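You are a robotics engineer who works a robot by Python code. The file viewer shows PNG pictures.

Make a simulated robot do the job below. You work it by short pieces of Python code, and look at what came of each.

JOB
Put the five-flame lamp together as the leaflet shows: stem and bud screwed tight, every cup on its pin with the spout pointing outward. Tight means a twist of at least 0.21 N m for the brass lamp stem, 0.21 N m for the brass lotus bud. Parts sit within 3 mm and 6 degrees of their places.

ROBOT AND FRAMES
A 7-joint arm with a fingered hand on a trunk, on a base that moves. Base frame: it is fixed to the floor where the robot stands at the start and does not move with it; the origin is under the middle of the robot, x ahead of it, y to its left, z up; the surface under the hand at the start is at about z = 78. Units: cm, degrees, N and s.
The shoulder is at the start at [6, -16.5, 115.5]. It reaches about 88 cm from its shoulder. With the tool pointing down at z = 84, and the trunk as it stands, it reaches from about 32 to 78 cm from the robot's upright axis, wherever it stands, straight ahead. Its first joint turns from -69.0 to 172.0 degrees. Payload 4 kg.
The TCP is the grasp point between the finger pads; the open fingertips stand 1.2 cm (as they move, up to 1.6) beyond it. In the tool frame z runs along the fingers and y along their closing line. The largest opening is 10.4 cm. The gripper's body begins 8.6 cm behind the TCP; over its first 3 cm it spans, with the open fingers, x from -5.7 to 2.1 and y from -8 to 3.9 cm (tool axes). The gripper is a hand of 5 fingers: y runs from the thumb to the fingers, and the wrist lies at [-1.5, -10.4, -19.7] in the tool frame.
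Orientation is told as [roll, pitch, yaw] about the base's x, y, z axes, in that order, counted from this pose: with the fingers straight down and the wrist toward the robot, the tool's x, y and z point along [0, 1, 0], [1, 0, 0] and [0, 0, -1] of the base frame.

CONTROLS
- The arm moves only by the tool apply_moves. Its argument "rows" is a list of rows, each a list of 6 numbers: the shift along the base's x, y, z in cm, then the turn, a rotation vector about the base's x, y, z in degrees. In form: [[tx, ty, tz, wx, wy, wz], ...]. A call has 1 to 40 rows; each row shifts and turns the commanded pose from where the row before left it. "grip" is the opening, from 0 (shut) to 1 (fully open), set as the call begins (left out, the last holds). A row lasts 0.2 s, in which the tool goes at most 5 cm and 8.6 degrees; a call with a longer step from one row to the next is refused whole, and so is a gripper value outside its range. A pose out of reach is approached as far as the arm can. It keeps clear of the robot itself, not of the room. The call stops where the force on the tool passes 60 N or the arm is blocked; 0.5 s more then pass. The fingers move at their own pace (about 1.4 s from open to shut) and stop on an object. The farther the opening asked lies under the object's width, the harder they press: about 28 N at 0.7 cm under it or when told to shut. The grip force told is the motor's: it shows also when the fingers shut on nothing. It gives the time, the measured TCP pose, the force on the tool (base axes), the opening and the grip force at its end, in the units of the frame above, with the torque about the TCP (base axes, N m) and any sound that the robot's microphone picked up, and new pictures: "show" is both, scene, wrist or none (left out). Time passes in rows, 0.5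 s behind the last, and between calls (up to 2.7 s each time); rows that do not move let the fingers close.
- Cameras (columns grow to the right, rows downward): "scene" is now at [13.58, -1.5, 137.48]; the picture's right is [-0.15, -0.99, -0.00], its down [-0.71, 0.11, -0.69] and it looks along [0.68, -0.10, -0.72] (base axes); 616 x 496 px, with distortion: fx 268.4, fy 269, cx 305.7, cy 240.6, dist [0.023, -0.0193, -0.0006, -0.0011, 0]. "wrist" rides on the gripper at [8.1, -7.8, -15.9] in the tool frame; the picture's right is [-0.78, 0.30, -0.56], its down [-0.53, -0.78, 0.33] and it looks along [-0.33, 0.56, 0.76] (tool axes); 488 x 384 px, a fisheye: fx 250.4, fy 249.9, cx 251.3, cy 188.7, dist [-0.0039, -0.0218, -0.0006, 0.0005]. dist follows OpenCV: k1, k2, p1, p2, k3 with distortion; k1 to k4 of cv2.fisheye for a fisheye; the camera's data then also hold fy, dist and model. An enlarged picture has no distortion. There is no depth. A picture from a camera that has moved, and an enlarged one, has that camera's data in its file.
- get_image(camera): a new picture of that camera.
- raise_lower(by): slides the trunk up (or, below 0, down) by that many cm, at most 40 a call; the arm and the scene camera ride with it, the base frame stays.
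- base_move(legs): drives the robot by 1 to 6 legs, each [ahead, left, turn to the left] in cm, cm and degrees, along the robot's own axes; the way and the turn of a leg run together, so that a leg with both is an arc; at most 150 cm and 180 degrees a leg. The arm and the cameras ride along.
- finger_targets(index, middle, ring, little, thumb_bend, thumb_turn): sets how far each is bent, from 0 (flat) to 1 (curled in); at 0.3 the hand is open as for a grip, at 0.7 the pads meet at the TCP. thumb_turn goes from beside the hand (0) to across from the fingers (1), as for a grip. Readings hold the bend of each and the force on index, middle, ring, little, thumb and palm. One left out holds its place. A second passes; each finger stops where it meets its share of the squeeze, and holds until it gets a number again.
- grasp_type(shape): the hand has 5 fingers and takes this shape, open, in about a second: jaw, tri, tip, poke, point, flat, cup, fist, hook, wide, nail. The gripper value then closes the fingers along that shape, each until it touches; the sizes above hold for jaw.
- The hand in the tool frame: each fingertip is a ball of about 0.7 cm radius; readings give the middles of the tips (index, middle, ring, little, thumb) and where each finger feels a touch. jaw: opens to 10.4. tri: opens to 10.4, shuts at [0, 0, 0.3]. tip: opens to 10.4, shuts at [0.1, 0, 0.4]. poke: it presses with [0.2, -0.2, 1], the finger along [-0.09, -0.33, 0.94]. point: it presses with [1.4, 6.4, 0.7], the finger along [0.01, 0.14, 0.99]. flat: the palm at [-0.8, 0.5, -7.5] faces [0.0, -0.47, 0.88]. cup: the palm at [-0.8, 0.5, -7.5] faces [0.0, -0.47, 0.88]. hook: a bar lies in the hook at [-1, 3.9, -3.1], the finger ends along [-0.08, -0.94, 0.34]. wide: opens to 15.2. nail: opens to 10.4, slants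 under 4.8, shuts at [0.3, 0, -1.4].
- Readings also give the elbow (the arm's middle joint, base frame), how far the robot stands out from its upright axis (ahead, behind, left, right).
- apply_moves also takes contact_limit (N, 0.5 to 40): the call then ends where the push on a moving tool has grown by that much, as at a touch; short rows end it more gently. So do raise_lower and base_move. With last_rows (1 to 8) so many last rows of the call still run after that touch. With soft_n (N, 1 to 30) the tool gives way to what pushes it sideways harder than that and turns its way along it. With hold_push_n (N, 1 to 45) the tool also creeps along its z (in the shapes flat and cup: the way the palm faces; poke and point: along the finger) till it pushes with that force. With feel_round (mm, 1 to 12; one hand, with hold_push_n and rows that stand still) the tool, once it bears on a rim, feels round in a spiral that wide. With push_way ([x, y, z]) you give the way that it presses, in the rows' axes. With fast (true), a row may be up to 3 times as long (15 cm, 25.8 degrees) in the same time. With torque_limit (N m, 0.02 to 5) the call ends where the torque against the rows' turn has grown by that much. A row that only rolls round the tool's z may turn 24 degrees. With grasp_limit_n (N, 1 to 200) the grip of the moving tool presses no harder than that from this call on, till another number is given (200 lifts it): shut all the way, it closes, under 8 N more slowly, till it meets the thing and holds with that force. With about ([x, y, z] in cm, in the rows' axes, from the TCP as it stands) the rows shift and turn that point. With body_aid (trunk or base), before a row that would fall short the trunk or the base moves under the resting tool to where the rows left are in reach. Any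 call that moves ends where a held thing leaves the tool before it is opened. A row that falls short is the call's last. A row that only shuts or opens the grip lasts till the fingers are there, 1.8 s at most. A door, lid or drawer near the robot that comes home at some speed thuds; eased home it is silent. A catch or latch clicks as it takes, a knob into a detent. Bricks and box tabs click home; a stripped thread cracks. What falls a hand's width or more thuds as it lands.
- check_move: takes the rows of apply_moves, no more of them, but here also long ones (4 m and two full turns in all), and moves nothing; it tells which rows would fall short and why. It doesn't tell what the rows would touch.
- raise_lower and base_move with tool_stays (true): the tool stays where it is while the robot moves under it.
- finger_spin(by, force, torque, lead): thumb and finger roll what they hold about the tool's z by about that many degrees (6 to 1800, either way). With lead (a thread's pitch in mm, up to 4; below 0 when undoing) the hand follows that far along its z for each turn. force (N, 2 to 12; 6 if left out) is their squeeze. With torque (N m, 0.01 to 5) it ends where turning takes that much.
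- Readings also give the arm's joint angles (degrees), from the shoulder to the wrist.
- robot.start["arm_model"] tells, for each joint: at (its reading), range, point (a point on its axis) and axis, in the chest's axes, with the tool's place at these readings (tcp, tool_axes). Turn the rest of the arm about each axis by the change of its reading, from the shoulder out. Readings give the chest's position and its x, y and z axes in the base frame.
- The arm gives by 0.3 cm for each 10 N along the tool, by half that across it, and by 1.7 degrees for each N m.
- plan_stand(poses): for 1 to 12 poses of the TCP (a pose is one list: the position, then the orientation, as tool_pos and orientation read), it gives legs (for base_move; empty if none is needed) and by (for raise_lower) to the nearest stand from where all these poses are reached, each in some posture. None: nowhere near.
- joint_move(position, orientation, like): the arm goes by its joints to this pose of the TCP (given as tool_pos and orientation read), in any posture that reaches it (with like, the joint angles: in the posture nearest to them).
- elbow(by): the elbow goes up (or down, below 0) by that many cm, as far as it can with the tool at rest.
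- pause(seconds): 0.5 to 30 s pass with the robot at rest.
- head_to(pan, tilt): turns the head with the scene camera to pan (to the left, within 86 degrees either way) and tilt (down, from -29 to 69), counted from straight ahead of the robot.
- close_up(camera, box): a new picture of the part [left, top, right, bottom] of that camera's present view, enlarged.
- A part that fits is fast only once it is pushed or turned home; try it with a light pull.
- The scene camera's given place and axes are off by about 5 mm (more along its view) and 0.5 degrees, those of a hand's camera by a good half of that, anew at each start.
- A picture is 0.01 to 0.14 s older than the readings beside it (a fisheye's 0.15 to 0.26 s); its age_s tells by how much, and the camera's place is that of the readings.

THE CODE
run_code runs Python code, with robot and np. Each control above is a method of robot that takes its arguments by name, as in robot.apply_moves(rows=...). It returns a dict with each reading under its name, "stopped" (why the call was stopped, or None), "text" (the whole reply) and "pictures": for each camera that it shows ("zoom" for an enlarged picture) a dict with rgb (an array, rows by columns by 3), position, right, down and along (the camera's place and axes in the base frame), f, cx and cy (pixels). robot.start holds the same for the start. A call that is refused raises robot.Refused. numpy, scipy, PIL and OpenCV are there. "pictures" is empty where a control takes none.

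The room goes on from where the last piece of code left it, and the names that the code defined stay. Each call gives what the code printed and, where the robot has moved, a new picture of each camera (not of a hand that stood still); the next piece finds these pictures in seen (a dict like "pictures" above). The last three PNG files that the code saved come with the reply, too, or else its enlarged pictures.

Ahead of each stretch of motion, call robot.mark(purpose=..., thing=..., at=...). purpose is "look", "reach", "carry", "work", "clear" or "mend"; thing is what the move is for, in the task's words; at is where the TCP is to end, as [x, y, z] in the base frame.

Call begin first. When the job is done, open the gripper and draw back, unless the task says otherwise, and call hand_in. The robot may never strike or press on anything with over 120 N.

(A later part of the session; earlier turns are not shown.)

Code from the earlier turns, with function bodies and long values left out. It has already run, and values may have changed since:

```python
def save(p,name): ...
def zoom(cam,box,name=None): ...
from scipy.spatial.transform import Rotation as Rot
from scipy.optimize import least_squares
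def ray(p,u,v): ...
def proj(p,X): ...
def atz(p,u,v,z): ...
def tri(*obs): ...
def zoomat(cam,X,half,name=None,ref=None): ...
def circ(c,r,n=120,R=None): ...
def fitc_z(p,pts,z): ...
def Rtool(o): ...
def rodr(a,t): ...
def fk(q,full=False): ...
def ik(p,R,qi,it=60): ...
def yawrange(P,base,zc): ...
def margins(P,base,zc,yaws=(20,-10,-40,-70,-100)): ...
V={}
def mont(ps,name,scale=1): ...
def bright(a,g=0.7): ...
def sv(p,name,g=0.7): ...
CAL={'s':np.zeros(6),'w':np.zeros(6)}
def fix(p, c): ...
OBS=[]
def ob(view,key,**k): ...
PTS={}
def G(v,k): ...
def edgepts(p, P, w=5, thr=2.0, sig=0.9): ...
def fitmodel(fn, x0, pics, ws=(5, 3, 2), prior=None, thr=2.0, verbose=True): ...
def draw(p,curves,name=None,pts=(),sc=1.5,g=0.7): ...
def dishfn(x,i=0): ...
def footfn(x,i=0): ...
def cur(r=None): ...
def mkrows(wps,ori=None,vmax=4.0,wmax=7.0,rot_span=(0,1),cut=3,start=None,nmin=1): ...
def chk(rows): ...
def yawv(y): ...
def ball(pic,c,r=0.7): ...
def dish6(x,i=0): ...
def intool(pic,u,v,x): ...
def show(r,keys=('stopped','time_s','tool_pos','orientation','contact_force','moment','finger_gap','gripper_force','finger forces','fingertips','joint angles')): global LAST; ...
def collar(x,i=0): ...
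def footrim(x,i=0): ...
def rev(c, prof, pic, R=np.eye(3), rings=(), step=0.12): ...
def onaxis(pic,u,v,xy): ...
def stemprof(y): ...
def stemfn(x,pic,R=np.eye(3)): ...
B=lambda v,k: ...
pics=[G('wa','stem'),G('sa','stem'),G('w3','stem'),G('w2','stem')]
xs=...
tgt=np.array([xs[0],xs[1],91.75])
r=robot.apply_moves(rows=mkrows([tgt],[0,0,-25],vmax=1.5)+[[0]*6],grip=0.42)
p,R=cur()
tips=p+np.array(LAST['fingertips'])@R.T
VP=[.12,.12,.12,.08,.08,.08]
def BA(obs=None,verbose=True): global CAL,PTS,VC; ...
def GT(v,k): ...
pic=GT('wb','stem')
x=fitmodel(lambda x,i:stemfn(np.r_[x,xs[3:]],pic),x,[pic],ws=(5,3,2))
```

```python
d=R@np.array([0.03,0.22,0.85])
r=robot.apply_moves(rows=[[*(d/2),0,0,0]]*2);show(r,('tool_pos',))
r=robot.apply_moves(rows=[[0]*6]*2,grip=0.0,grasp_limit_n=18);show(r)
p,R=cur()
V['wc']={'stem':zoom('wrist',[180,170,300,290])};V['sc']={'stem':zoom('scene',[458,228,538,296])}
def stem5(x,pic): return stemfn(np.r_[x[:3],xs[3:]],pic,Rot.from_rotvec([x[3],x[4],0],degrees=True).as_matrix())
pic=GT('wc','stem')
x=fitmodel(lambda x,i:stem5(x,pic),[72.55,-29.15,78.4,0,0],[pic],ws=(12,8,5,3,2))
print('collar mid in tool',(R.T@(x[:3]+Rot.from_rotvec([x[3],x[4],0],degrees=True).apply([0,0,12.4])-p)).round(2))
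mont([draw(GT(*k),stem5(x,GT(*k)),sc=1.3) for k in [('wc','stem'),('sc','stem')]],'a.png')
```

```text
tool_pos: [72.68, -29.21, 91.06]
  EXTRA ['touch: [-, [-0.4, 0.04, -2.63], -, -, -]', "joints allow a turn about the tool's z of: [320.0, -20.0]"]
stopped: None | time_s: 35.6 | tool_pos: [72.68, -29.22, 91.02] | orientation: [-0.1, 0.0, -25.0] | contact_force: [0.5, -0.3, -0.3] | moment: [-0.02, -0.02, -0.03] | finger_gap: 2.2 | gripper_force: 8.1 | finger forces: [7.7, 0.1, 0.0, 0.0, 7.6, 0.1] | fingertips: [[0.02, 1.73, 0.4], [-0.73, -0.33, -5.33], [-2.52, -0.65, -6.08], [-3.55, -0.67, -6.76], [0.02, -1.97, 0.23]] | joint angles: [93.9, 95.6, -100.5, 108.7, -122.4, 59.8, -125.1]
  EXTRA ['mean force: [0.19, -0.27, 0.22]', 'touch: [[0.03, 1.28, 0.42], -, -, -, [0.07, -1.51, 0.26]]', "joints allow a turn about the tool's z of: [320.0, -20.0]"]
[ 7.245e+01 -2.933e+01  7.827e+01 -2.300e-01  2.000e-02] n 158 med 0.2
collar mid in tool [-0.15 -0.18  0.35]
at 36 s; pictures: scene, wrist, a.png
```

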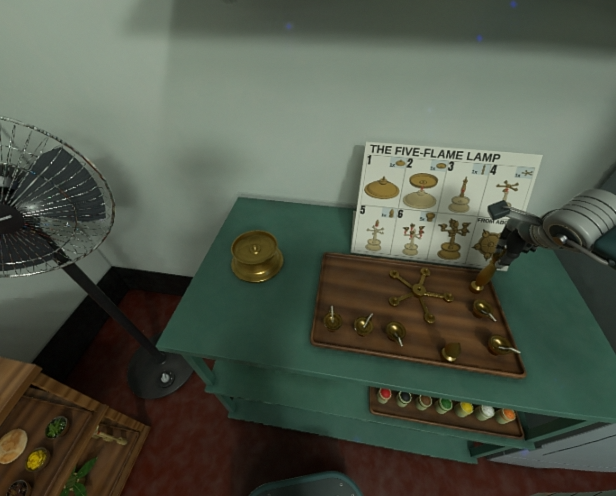

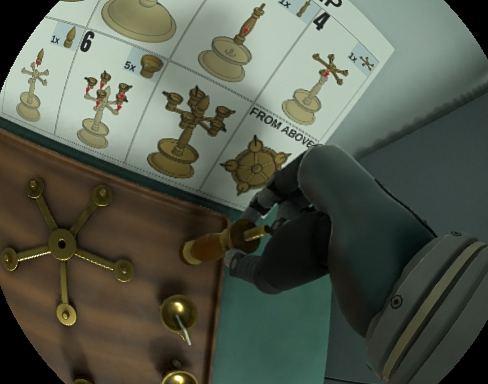

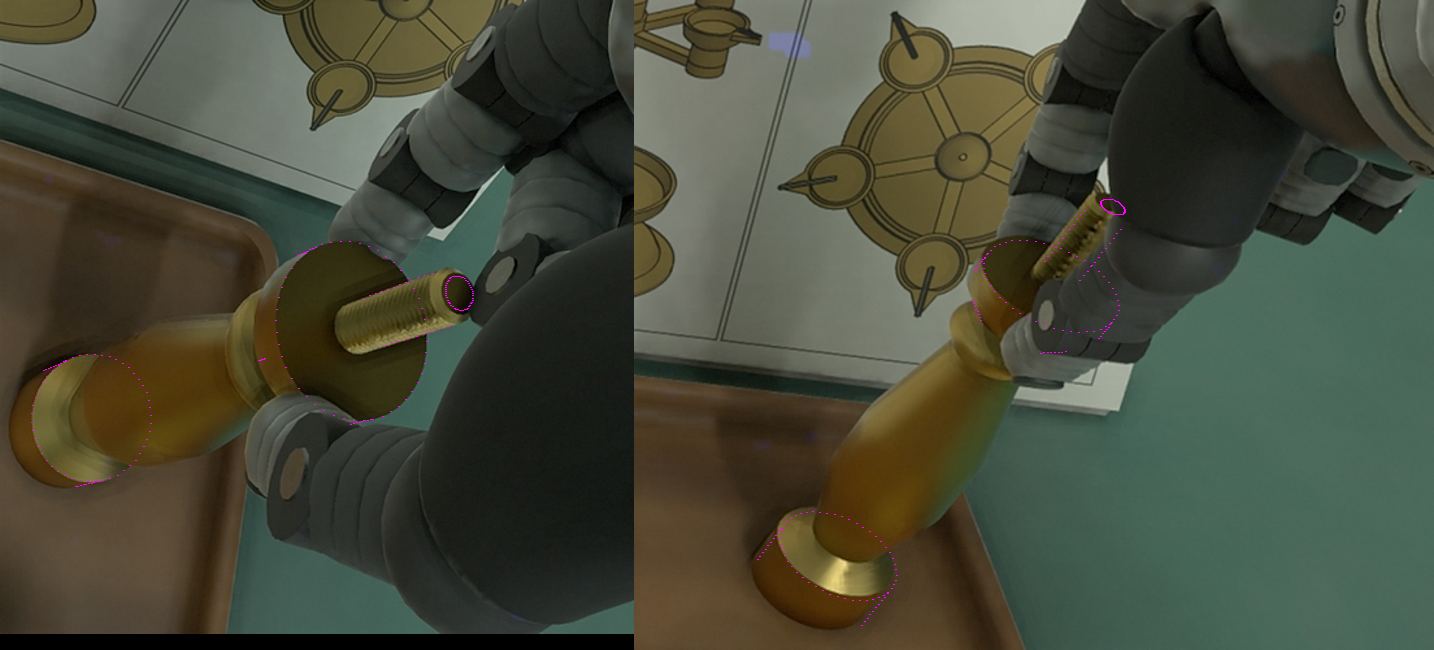

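```python
robot.mark(purpose='carry',thing='brass lamp stem',at=[83.6,27.2,97.2])
r=robot.apply_moves(rows=[[0,0,0.1,0,0,0],[0,0,0.2,0,0,0],[0,0,0.3,0,0,0]]+[[0]*6]*2);show(r)
p,R=cur()
def stem_in_hand(v,x0t=(0,-0.12,0.35),tilt=(0,0),ws=(12,8,5,3,2),extra=()):
    p,R=cur();pic=GT(v,'stem')
    def f(y,pc):
        Rs=Rot.from_rotvec([y[3],y[4],0],degrees=True).as_matrix()
        return stemfn(np.r_[y[:3]-Rs[:,2]*12.4,xs[3:]],pc,Rs)
    y=fitmodel(lambda y,i:f(y,pic),[*(p+R@x0t),*tilt],[pic],ws=ws)
    Rs=Rot.from_rotvec([y[3],y[4],0],degrees=True).as_matrix()
    print('collar in tool',(R.T@(y[:3]-p)).round(2),'bottom',(y[:3]-Rs[:,2]*12.4).round(2),'in tool',(R.T@(y[:3]-Rs[:,2]*12.4-p)).round(2))
    return y,f
V['wd']={'stem':zoom('wrist',[175,170,295,290])}
y,f=stem_in_hand('wd');draw(GT('wd','stem'),f(y,GT('wd','stem')),'a.png');
```

```text
stopped: None | time_s: 37.1 | tool_pos: [72.73, -29.21, 91.23] | orientation: [-0.1, 0.0, -25.0] | contact_force: [-0.8, 0.5, -4.2] | moment: [-0.04, 0.01, 0.01] | finger_gap: 2.28 | gripper_force: 18.5 | finger forces: [16.5, 0.0, 0.0, 0.1, 16.4, 0.0] | fingertips: [[0.17, 1.66, 0.41], [-0.83, -0.19, -5.86], [-2.47, -0.53, -6.57], [-3.74, -0.47, -7.08], [0.14, -1.95, 0.35]] | joint angles: [94.1, 95.7, -100.0, 108.8, -122.0, 60.3, -125.5]
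  EXTRA ['mean force: [-0.08, -0.4, -4.17]', 'touch: [[0.09, 1.29, 0.4], -, -, -, [0.11, -1.36, 0.35]]', "joints allow a turn about the tool's z of: [320.0, -20.0]"]
[ 7.259e+01 -2.919e+01  9.107e+01  3.000e-02  1.500e-01] n 156 med 0.27
collar in tool [-0.04 -0.13  0.16] bottom [ 72.56 -29.18  78.67] in tool [-0.03 -0.17 12.56]
at 37 s; pictures: scene, wrist, a.png
```

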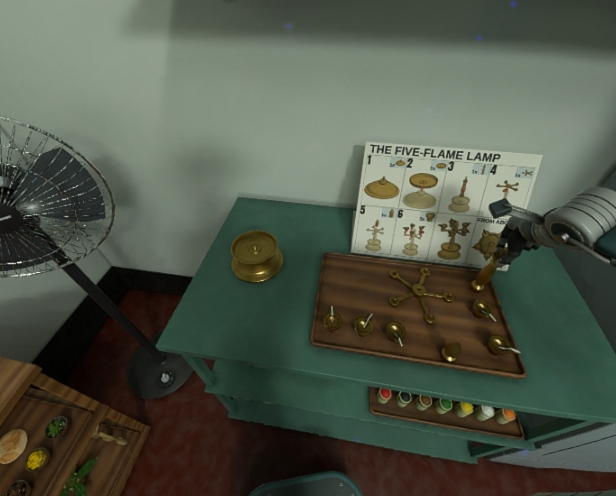

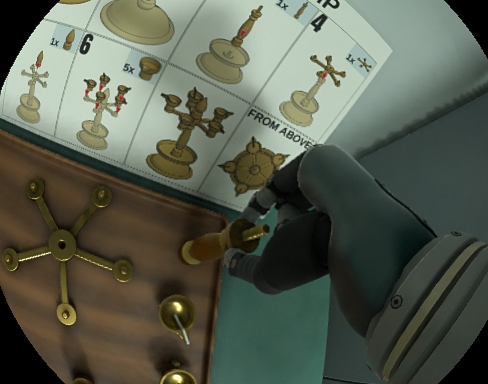

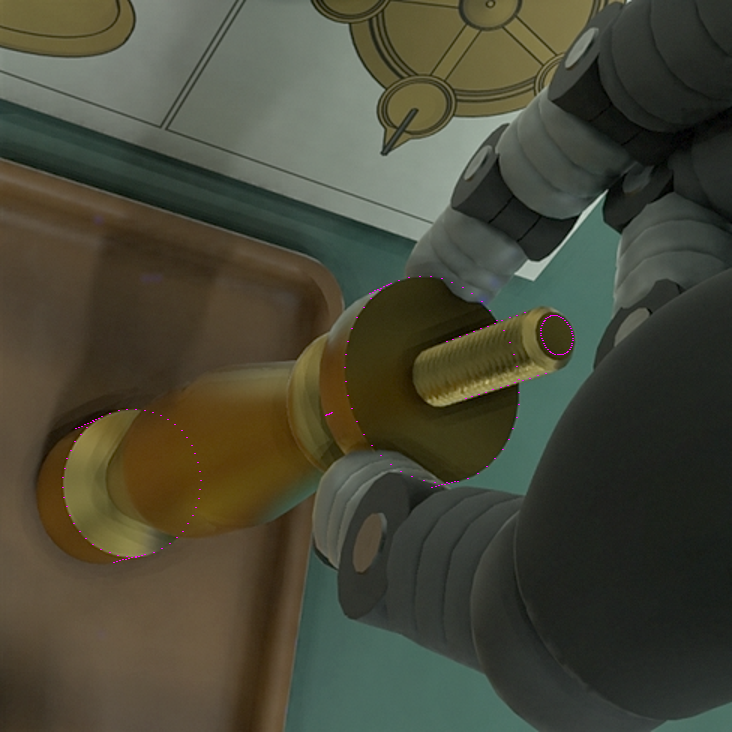

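```python
STUD=np.array([83.55,27.2,84.65])
Rt=Rtool([0,0,12]);bot_t=np.array([0.0,-0.15,12.56])
tgt=STUD+[0,0,0.7]-Rt@bot_t;print(tgt)
rows=mkrows([p+[0,0,10],[76,5,102],tgt+[-0.5,-2,3.5],tgt],Rt,vmax=3.6,rot_span=(0.2,0.9));chk(rows)
r=robot.apply_moves(rows=rows+[[0]*6]*2);show(r)
p,R=cur()
V['we']={'stem':zoom('wrist',[165,170,295,300]),'bot':zoom('wrist',[160,225,225,290]),'dish':zoom('wrist',[115,185,250,320])};V['se']={'stem':zoom('scene',[205,175,315,285]),'bot':zoom('scene',[232,224,280,263])}
y,f=stem_in_hand('we',(0,-0.13,0.2))
mont([draw(GT('we','stem'),f(y,GT('we','stem')),sc=1),B('we','bot'),B('we','dish')],'a.png')
mont([draw(GT('se',k),f(y,GT('se',k))+[circ(STUD,0.29,30)],sc=1.3) for k in('stem','bot')],'b.png')
```

```text
[83.69672214 27.23118675 97.91      ]
21 rows; every row is in reach
fingertips at the last pose, as now bent (base frame): [[85.3, 27.7, 97.8], [83.6, 26.4, 104.0], [83.7, 24.7, 104.7], [83.9, 23.5, 105.3], [81.8, 26.9, 97.9]]
stopped: None | time_s: 42.1 | tool_pos: [83.64, 27.26, 97.99] | orientation: [0.1, 0.0, 11.9] | contact_force: [1.2, 0.6, -4.2] | moment: [0.0, 0.02, 0.01] | finger_gap: 2.05 | gripper_force: 18.3 | finger forces: [16.0, 0.1, 0.0, 0.0, 16.0, 0.0] | fingertips: [[-0.01, 1.71, 0.41], [-0.83, -0.19, -5.86], [-2.47, -0.53, -6.57], [-3.74, -0.47, -7.08], [0.14, -1.95, 0.35]] | joint angles: [95.3, 19.8, -91.7, 86.8, -118.7, 73.9, -113.2]
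  EXTRA ['mean force: [0.08, 0.09, -4.41]', 'touch: [[-0.06, 1.24, 0.41], -, -, -, [0.08, -1.4, 0.34]]', "joints allow a turn about the tool's z of: [100.0, -40.0]"]
[83.46 27.27 97.97 -0.22  0.76] n 161 med 0.28
collar in tool [ 0.04 -0.18  0.02] bottom [83.29 27.22 85.57] in tool [ 1.000e-02 -3.500e-01  1.242e+01]
at 42 s; pictures: scene, wrist, a.png, b.png
```

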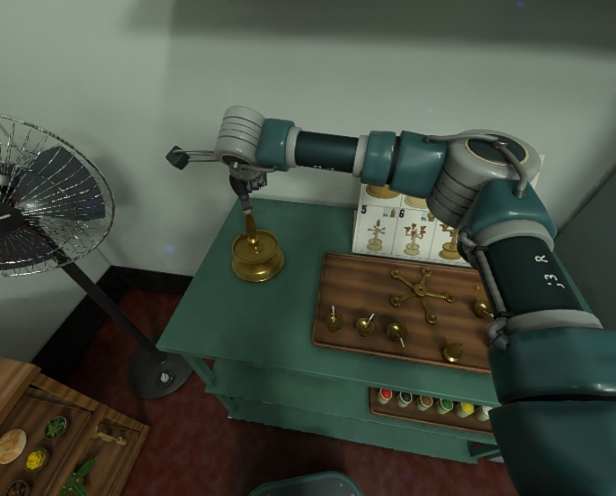

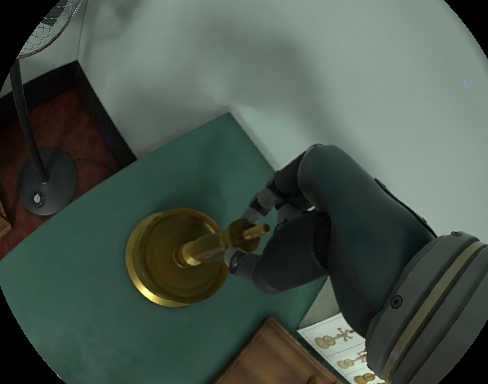

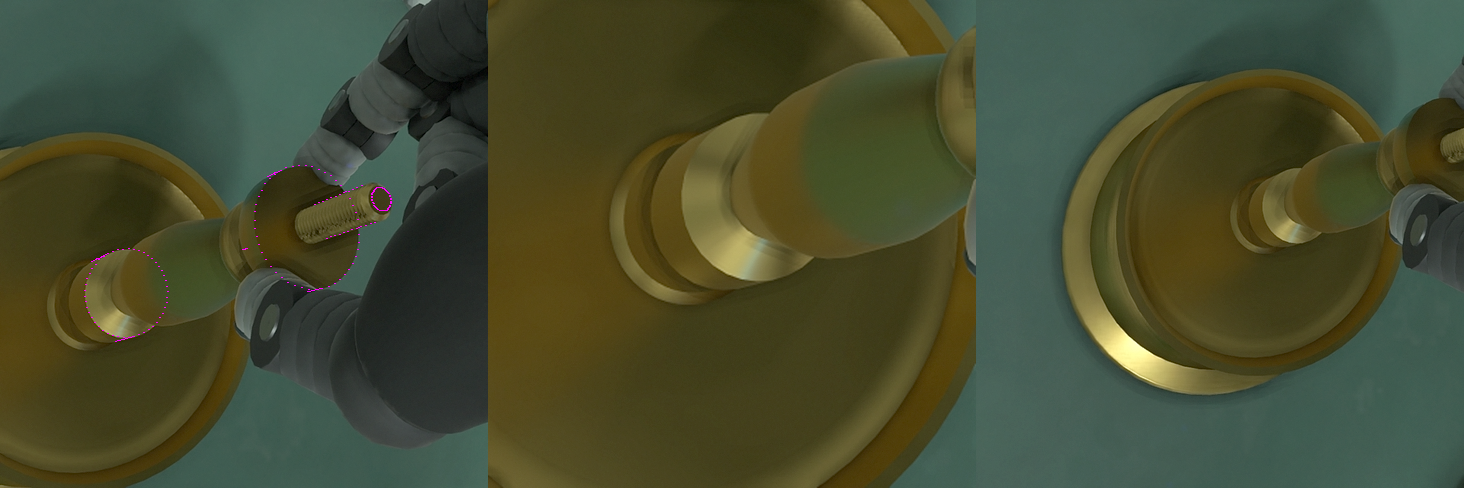

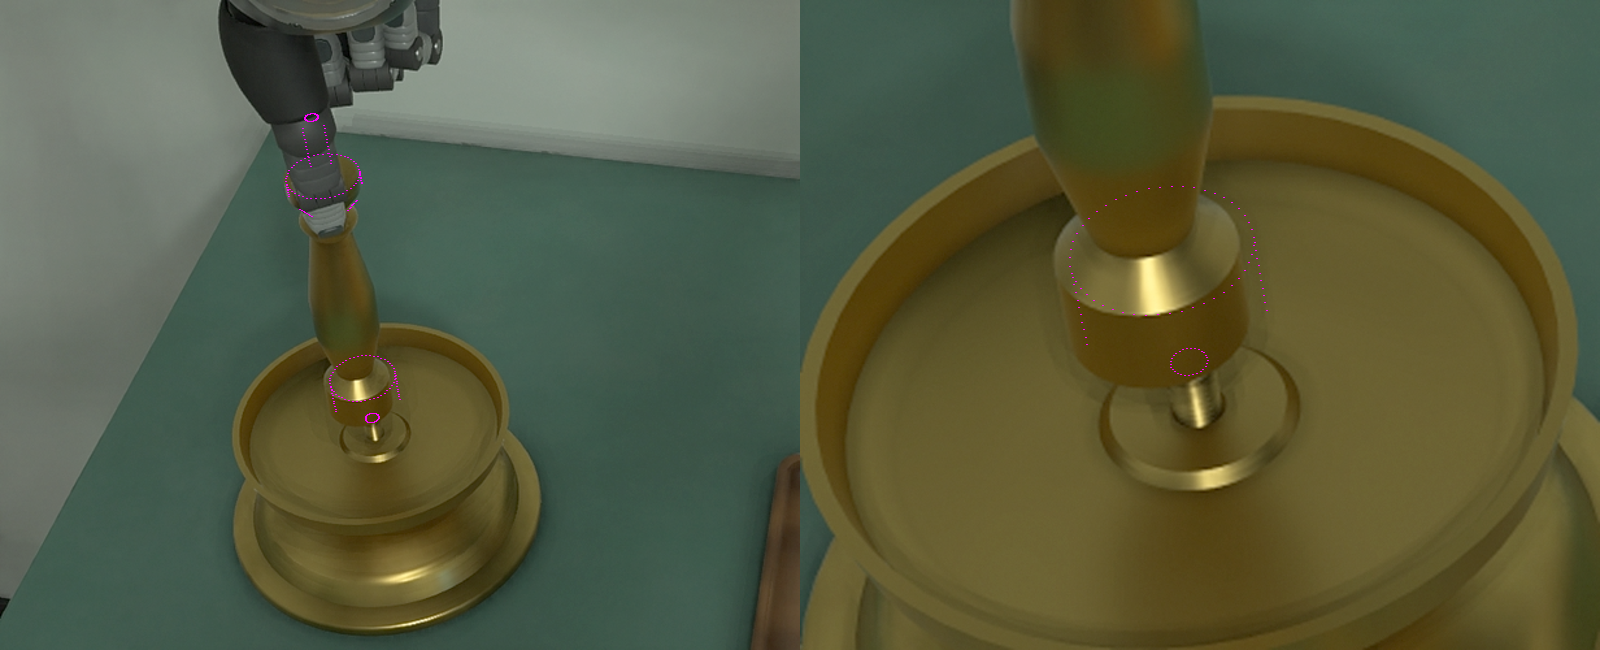

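```python
def dishL(x,z=83.55): return dish6([x[0],x[1],z,0,0])
def arc(c,r,pic,half=80,n=40,R=np.eye(3)):
    o=R.T@(pic['position']-np.array(c));a=np.arctan2(o[1],o[0])+np.radians(np.linspace(-half,half,n))
    return np.array(c)+np.stack([r*np.cos(a),r*np.sin(a),0*a],1)@R.T
def basefn(x,z,pic): return [arc([x[0],x[1],z+1.85],1.4,pic,110),arc([x[0],x[1],z],1.4,pic,75)]
ims=[]
for v,kd,kb,x0 in [('we','dish','bot',[83.3,27.25]),('se','bot','bot',[83.3,27.5])]:
    pd=GT(v,kd);pb=GT(v,kb)
    xdh=fitmodel(lambda x,i:dishL(x),[83.55,27.2],[pd],ws=(8,5,3,2))
    for z in (85.3,85.45,85.6):
        xb=fitmodel(lambda x,i:basefn(x,z,pb),x0,[pb],ws=(10,6,3,2),verbose=False);print(v,z,'offset',(xb-xdh).round(2))
    ims.append(draw(pb,dishL(xdh)+basefn(xb,z,pb),sc=1.3))
mont(ims,'a.png')
# stud against dish centre
for v,k,uv in [('w9','hole',(302,235)),('sa','lamp',(288,164))]:
    kd='dish' if v=='w9' else k
    xdh=fitmodel(lambda x,i:dishL(x),[83.55,27.2],[GT(v,kd)],ws=(8,5,3,2))
    print([(z,(atz(GT(v,k),*uv,z)[:2]-xdh).round(2)) for z in (84.5,84.65,84.8)])
```

```text
[83.54 27.11] n 299 med 0.24
we 85.3 offset [-0.13  0.05]
we 85.45 offset [-0.13  0.04]
we 85.6 offset [-0.17  0.07]
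[83.62 27.2 ] n 268 med 0.24
se 85.3 offset [-0.36  0.32]
se 85.45 offset [-0.17  0.28]
se 85.6 offset [-0.31  0.25]
[83.66 27.12] n 268 med 0.25
[(84.5, array([ 0.09, -0.06])), (84.65, array([0.03, 0.04])), (84.8, array([-0.03,  0.13]))]
[83.65 27.23] n 311 med 0.23
[(84.5, array([0.19, 0.01])), (84.65, array([ 0.04, -0.03])), (84.8, array([-0.1 , -0.07]))]
at 42 s; pictures: a.png
```

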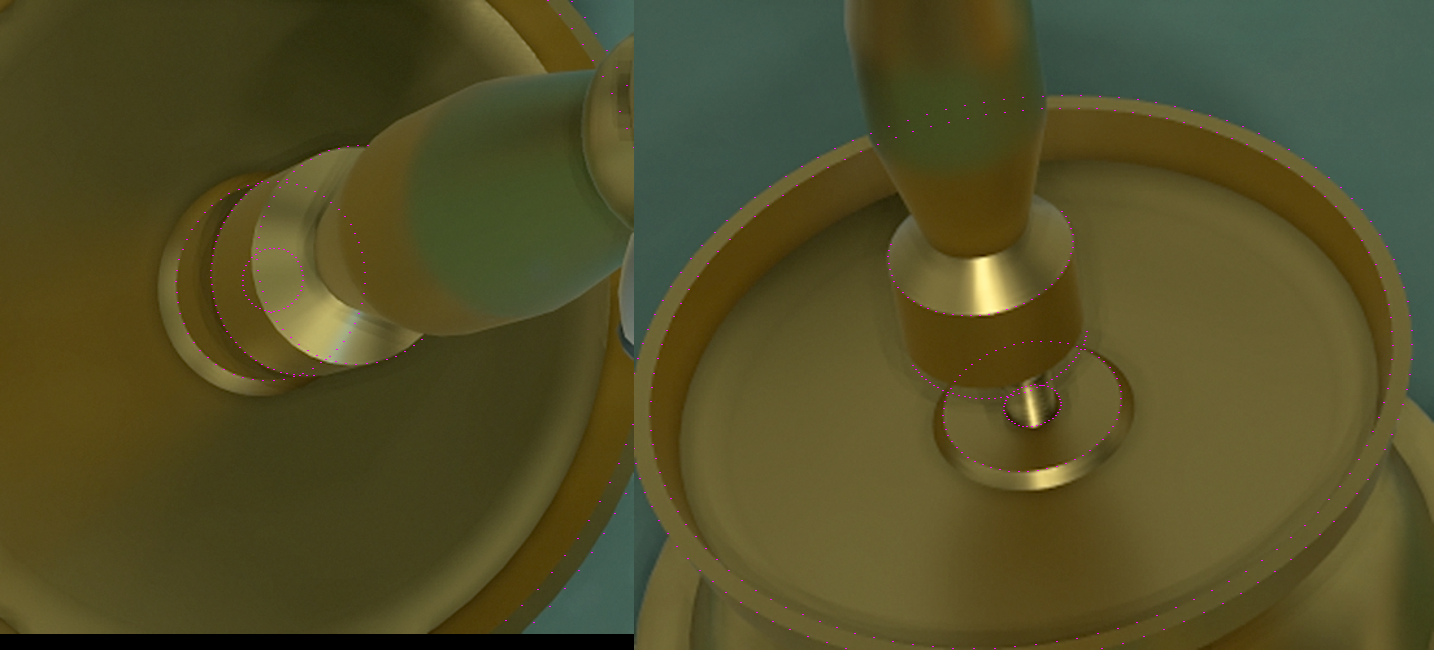

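```python
def shifted(pic,d):
    q=dict(pic);q['position']=pic['position']+np.r_[d,0][:3];return q
def align(v,kd,keys,ref=(83.55,27.2),fn=dishL):
    xdh=fitmodel(lambda x,i:fn(x),list(ref),[GT(v,kd)],ws=(8,5,3,2),verbose=False)
    return [shifted(GT(v,k),np.array(ref)-xdh) for k in keys]
pw=align('we','dish',['bot','stem']);ps=align('se','bot',['bot','stem'])
pics=[pw[0],ps[0]]
def basefn(x,pic): return [arc([x[0],x[1],x[2]+x[3]],1.4,pic,110),arc([x[0],x[1],x[2]],1.4,pic,75)]
xb=fitmodel(lambda x,i:basefn(x,pics[i]),[83.38,27.42,85.6,1.6],pics,ws=(14,10,6,3,2))
mont([draw(q,basefn(xb,q),sc=1.3) for q in pics],'a.png')
```

```text
[83.26 27.46 85.82  1.61] n 121 med 0.28
at 42 s; pictures: a.png
```

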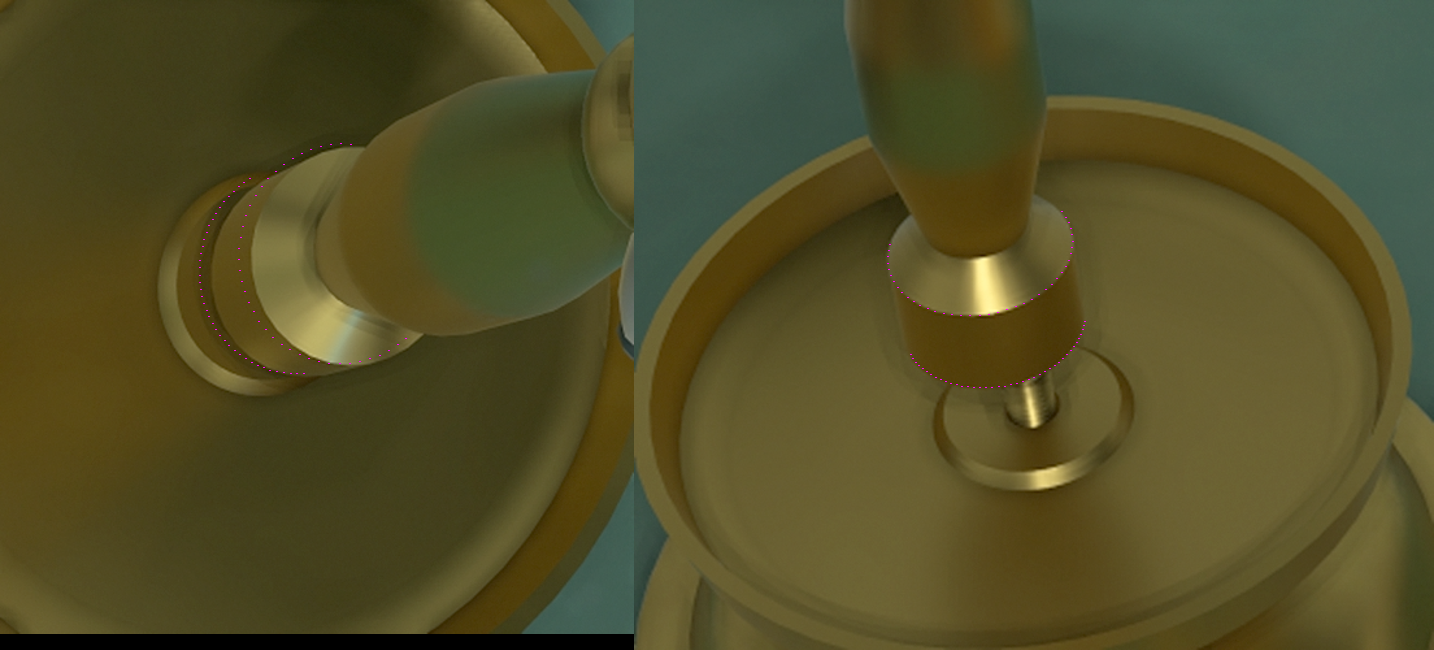

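```python
xw=fitmodel(lambda x,i:basefn([x[0],x[1],85.7,1.6],pw[0]),[83.40,27.25],[pw[0]],ws=(6,3,2))
xs_=fitmodel(lambda x,i:basefn([x[0],x[1],85.82,1.6],ps[0]),[83.26,27.46],[ps[0]],ws=(6,3,2))
X,e=tri((pw[0],*proj(pw[0],[*xw,85.7])[0]),(ps[0],*proj(ps[0],[*xs_,85.82])[0]));print(X,e)
mont([draw(q,basefn([*X,1.6],q),sc=1.3) for q in pics],'a.png')
```

```text
[83.37 27.29] n 80 med 0.25
[83.26 27.46] n 80 med 0.26
[83.26 27.39 85.89] [0.08, 0.08]
at 42 s; pictures: a.png
```

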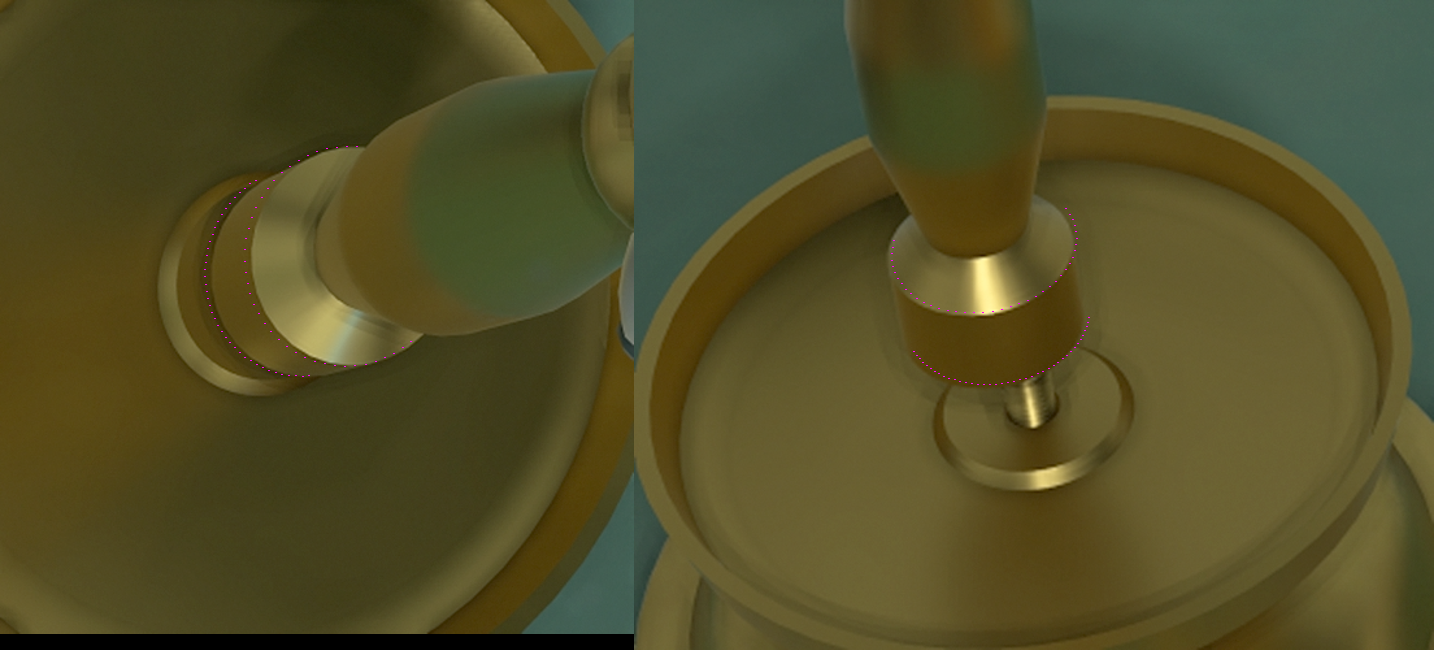

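```python
rows=[[0.14,-0.08,-0.15,0,0,0],[0.15,-0.09,-0.25,0,0,0]]+[[0,0,-0.2,0,0,0]]*10
r=robot.apply_moves(rows=rows,contact_limit=5);show(r)
def look_stem(tag,z0):
    global pw,ps
    V['w'+tag]={'stem':zoom('wrist',[165,170,295,300]),'bot':zoom('wrist',[160,225,225,290]),'dish':zoom('wrist',[110,185,250,325])};V['s'+tag]={'bot':zoom('scene',[232,224,280,263])}
    pw=align('w'+tag,'dish',['bot','stem']);ps=align('s'+tag,'bot',['bot'])
    best=[]
    for q in (pw[0],ps[0]):
        x=fitmodel(lambda x,i:basefn([x[0],x[1],z0,1.6],q),[83.57,27.2],[q],ws=(12,8,5,3,2));best.append(x)
    X,e=tri((pw[0],*proj(pw[0],[*best[0],z0])[0]),(ps[0],*proj(ps[0],[*best[1],z0])[0]));print(X,e)
    mont([draw(q,basefn([*b,z0,1.6],q),sc=1.3) for q,b in zip((pw[0],ps[0]),best)],'a.png')
look_stem('f',LAST['tool_pos'][2]-12.15)
y,f=stem_in_hand('wf',(0,-0.13,0.1))
```

```text
stopped: stopped in row 10: the force on the tool changed by as much as was asked; the commanded pose now lies on the row's line, as far along as the tool got | time_s: 44.6 | tool_pos: [83.89, 27.18, 96.98] | orientation: [0.1, 0.1, 11.9] | contact_force: [-0.7, 0.4, -3.6] | moment: [0.0, -0.01, 0.02] | finger_gap: 2.09 | gripper_force: 18.0 | finger forces: [16.0, 0.1, 0.1, 0.1, 15.9, 0.0] | fingertips: [[-0.01, 1.71, 0.41], [-0.83, -0.19, -5.86], [-2.47, -0.53, -6.57], [-3.74, -0.47, -7.08], [0.14, -1.95, 0.35]] | joint angles: [94.3, 19.8, -92.3, 86.3, -119.5, 72.9, -113.2]
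  EXTRA ['touch: [[-0.01, 1.29, 0.37], -, -, -, [0.04, -1.41, 0.29]]', "joints allow a turn about the tool's z of: [100.0, -40.0]", "stopped in row 10: the force on the tool changed by as much as was asked; the commanded pose now lies on the row's line, as far along as the tool got"]
[83.58 27.06] n 80 med 0.48
[83.47 27.  ] n 80 med 0.26
[83.63 27.03 84.68] [0.01, 0.01]
[83.71 27.2  96.94 -0.76  0.96] n 162 med 0.27
collar in tool [ 0.06 -0.17  0.04] bottom [83.51 27.04 84.55] in tool [-0.08 -0.38 12.43]
at 45 s; pictures: scene, wrist, a.png
```

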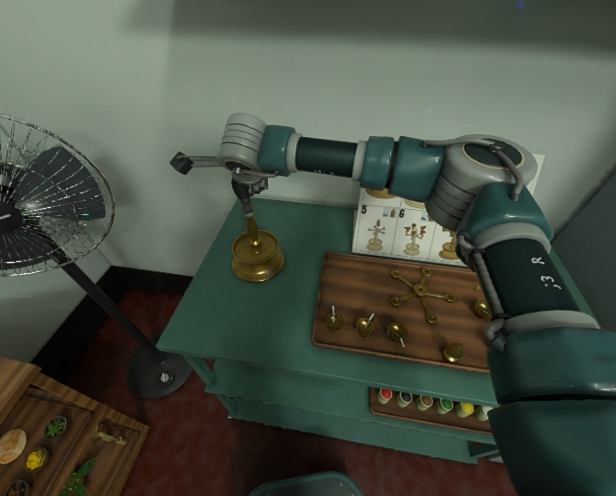

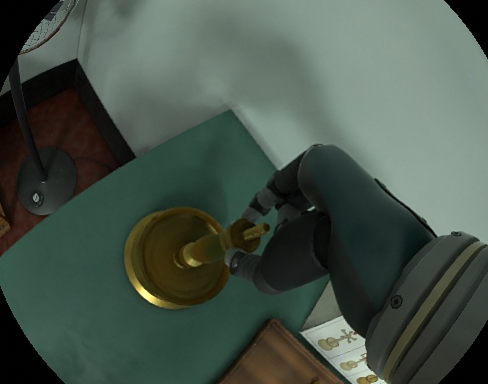

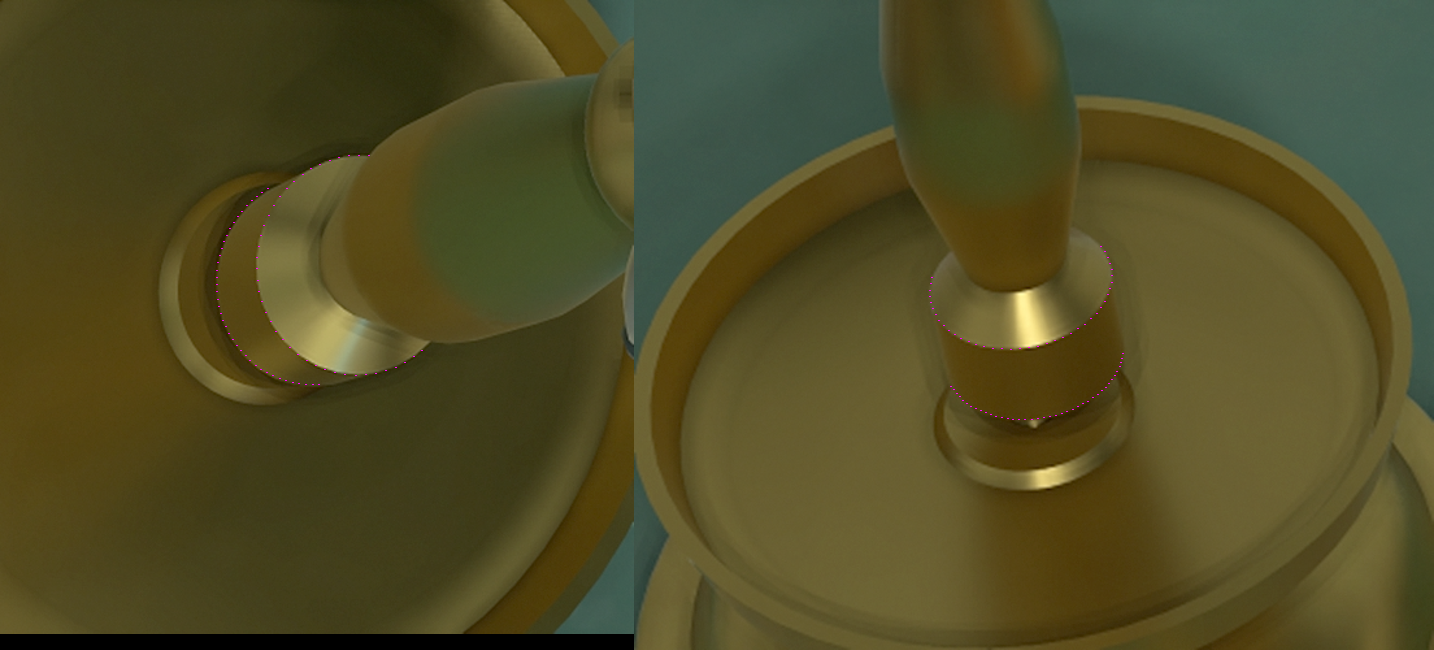

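```python
r=robot.apply_moves(rows=[[0,0.0,0.2,0,0,0],[-0.03,0.08,0,0,0,0]]+[[0]*6]*4);show(r)
look_stem('g',84.9)
y,f=stem_in_hand('wg',(0,-0.13,0.1))
```

```text
stopped: None | time_s: 45.8 | tool_pos: [83.92, 27.19, 97.01] | orientation: [0.1, 0.0, 11.9] | contact_force: [-0.5, 0.6, -4.3] | moment: [0.02, -0.02, -0.01] | finger_gap: 2.09 | gripper_force: 18.1 | finger forces: [15.8, 0.0, 0.1, 0.0, 15.9, 0.0] | fingertips: [[-0.01, 1.71, 0.41], [-0.83, -0.19, -5.86], [-2.47, -0.53, -6.57], [-3.74, -0.47, -7.08], [0.14, -1.95, 0.35]] | joint angles: [94.4, 19.9, -92.2, 86.5, -119.5, 73.0, -113.1]
  EXTRA ['mean force: [-0.04, 0.03, -4.13]', 'touch: [[0.0, 1.27, 0.45], -, -, -, [0.03, -1.38, 0.32]]', "joints allow a turn about the tool's z of: [100.0, -40.0]"]
[83.5  27.25] n 80 med 0.32
[83.42 27.17] n 78 med 0.24
[83.55 27.21 84.75] [0.01, 0.01]
[83.74 27.09 96.96  0.12  1.09] n 160 med 0.31
collar in tool [-0.07 -0.2   0.05] bottom [83.5  27.11 84.56] in tool [-1.000e-02 -4.200e-01  1.245e+01]
at 46 s; pictures: scene, wrist, a.png
```

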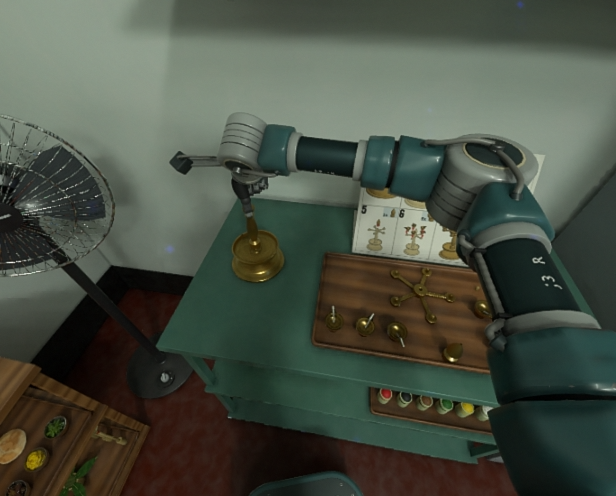

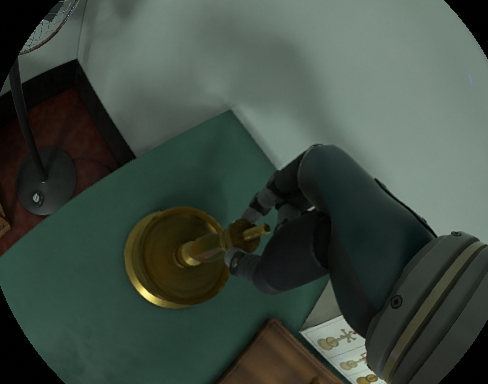

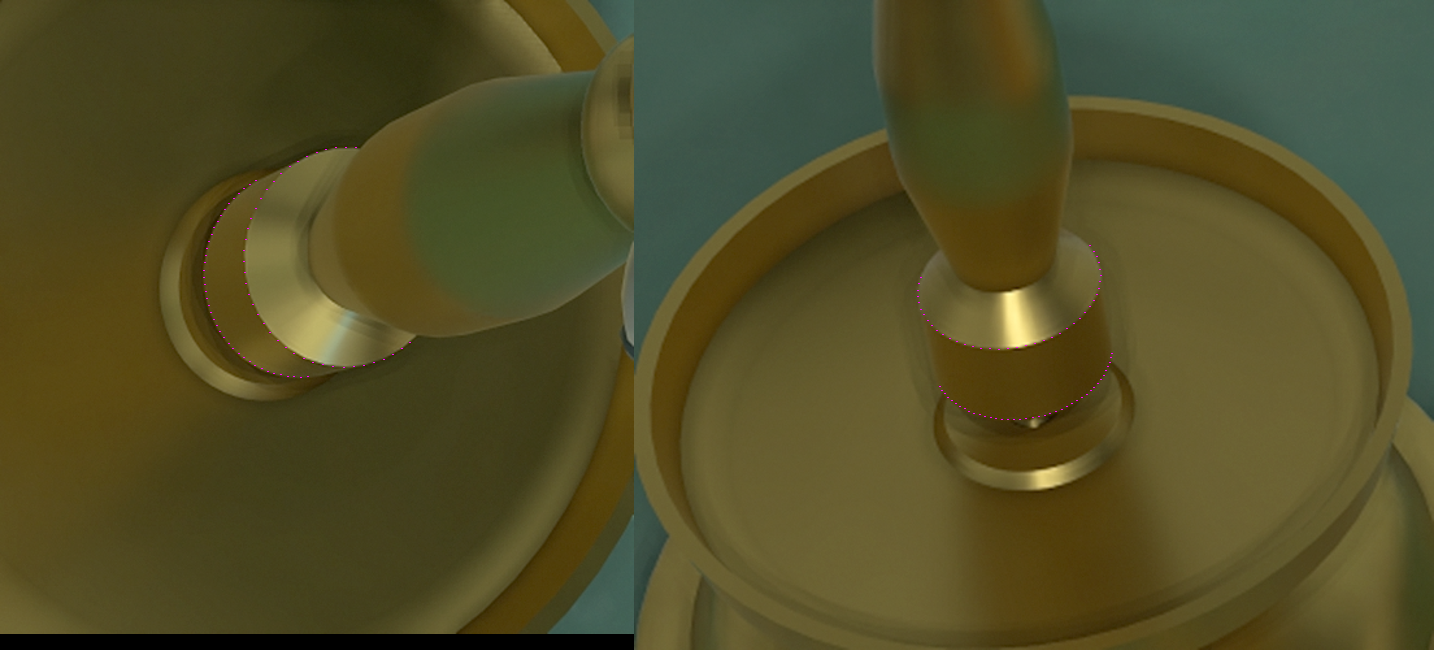

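```python
r=robot.apply_moves(rows=[[0,0,-0.15,0,0,0]]*10,contact_limit=6);show(r)
look_stem('h',LAST['tool_pos'][2]-12.28)
y,f=stem_in_hand('wh',(0,-0.13,0.1))
```

```text
stopped: stopped in row 9: the force on the tool changed by as much as was asked; the commanded pose now lies on the row's line, as far along as the tool got | time_s: 48.1 | tool_pos: [83.95, 27.14, 96.3] | orientation: [0.1, 0.1, 11.9] | contact_force: [-1.9, -0.5, -2.4] | moment: [0.02, 0.02, -0.01] | finger_gap: 2.08 | gripper_force: 18.1 | finger forces: [15.6, 0.0, 0.1, 0.0, 17.2, 0.1] | fingertips: [[0.0, 1.63, 0.32], [-0.83, -0.19, -5.86], [-2.47, -0.53, -6.57], [-3.74, -0.47, -7.08], [0.07, -1.97, 0.33]] | joint angles: [93.8, 19.9, -92.6, 86.5, -120.1, 72.4, -112.8]
  EXTRA ['touch: [[0.01, 1.33, 0.44], -, -, -, [0.04, -1.53, 0.25]]', "joints allow a turn about the tool's z of: [100.0, -40.0]", "stopped in row 9: the force on the tool changed by as much as was asked; the commanded pose now lies on the row's line, as far along as the tool got"]
[83.59 27.21] n 80 med 0.01
[83.61 27.23] n 79 med 0.03
[83.58 27.22 84.05] [0.0, 0.0]
[8.364e+01 2.716e+01 9.625e+01 1.300e-01 7.000e-02] n 159 med 0.31
collar in tool [ 0.08 -0.3   0.05] bottom [83.63 27.19 83.85] in tool [ 0.09 -0.29 12.45]
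at 48 s; pictures: scene, wrist, a.png
```

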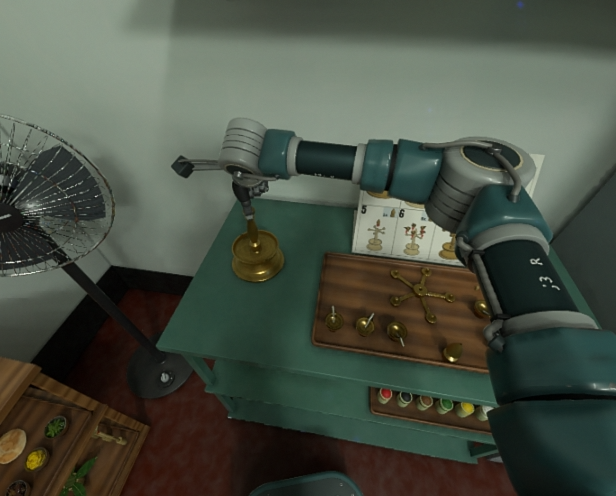

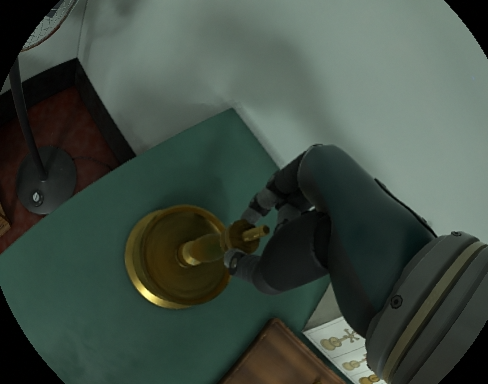

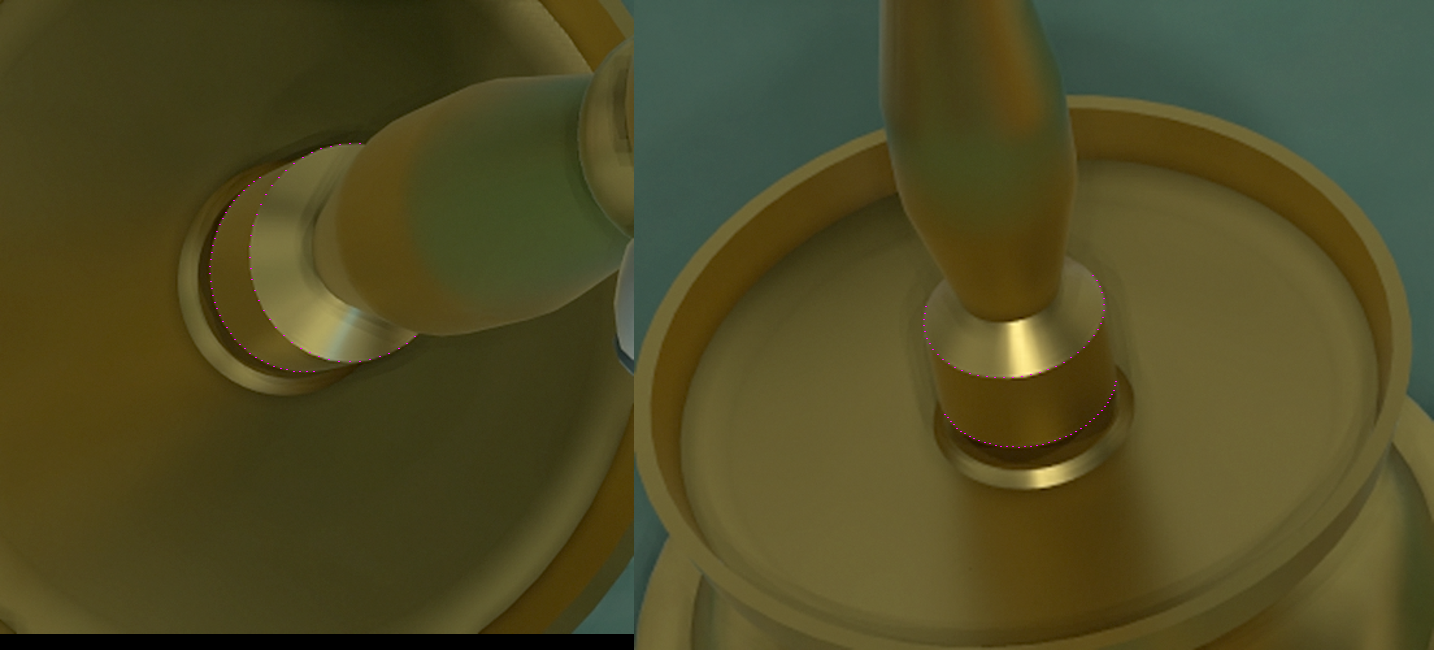

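```python
p,R=cur()
robot.mark(purpose='work',thing='brass lamp stem',at=[83.8,27.1,95.8])
d=R@np.array([0.04,-0.17,0])
r=robot.apply_moves(rows=[[*d,0,0,0]]);show(r,('tool_pos','contact_force'))
r=robot.finger_spin(by=360,force=6,torque=0.1,lead=1.25);show(r)
look_stem('i',83.92)
```

```text
tool_pos: [83.93, 27.12, 96.31] | contact_force: [0.6, 1.0, -2.9]
  EXTRA ['touch: [[0.07, 1.26, 0.42], -, -, -, [0.05, -1.53, 0.3]]', "joints allow a turn about the tool's z of: [100.0, -40.0]"]
stopped: None | time_s: 67.1 | tool_pos: [83.68, 26.99, 96.22] | orientation: [0.1, 0.0, 11.9] | contact_force: [-0.7, -0.4, -0.3] | moment: [0.0, -0.02, -0.01] | finger_gap: 3.14 | gripper_force: 0.0 | finger forces: [0.0, 0.0, 0.0, 0.0, 0.0, 0.1] | fingertips: [[0.48, 2.08, 0.4], [-0.79, -0.25, -5.05], [-2.52, -0.58, -5.9], [-3.62, -0.56, -6.52], [-0.34, -2.32, 0.27]] | joint angles: [93.7, 20.0, -92.7, 86.8, -120.3, 72.4, -112.5]
  EXTRA ['fingers rolled: 360.0', 'strokes: 9']
[83.55 27.24] n 80 med 0.25
[83.54 27.21] n 78 med 0.02
[83.57 27.23 83.89] [0.01, 0.01]
at 67 s; pictures: scene, wrist, a.png
```

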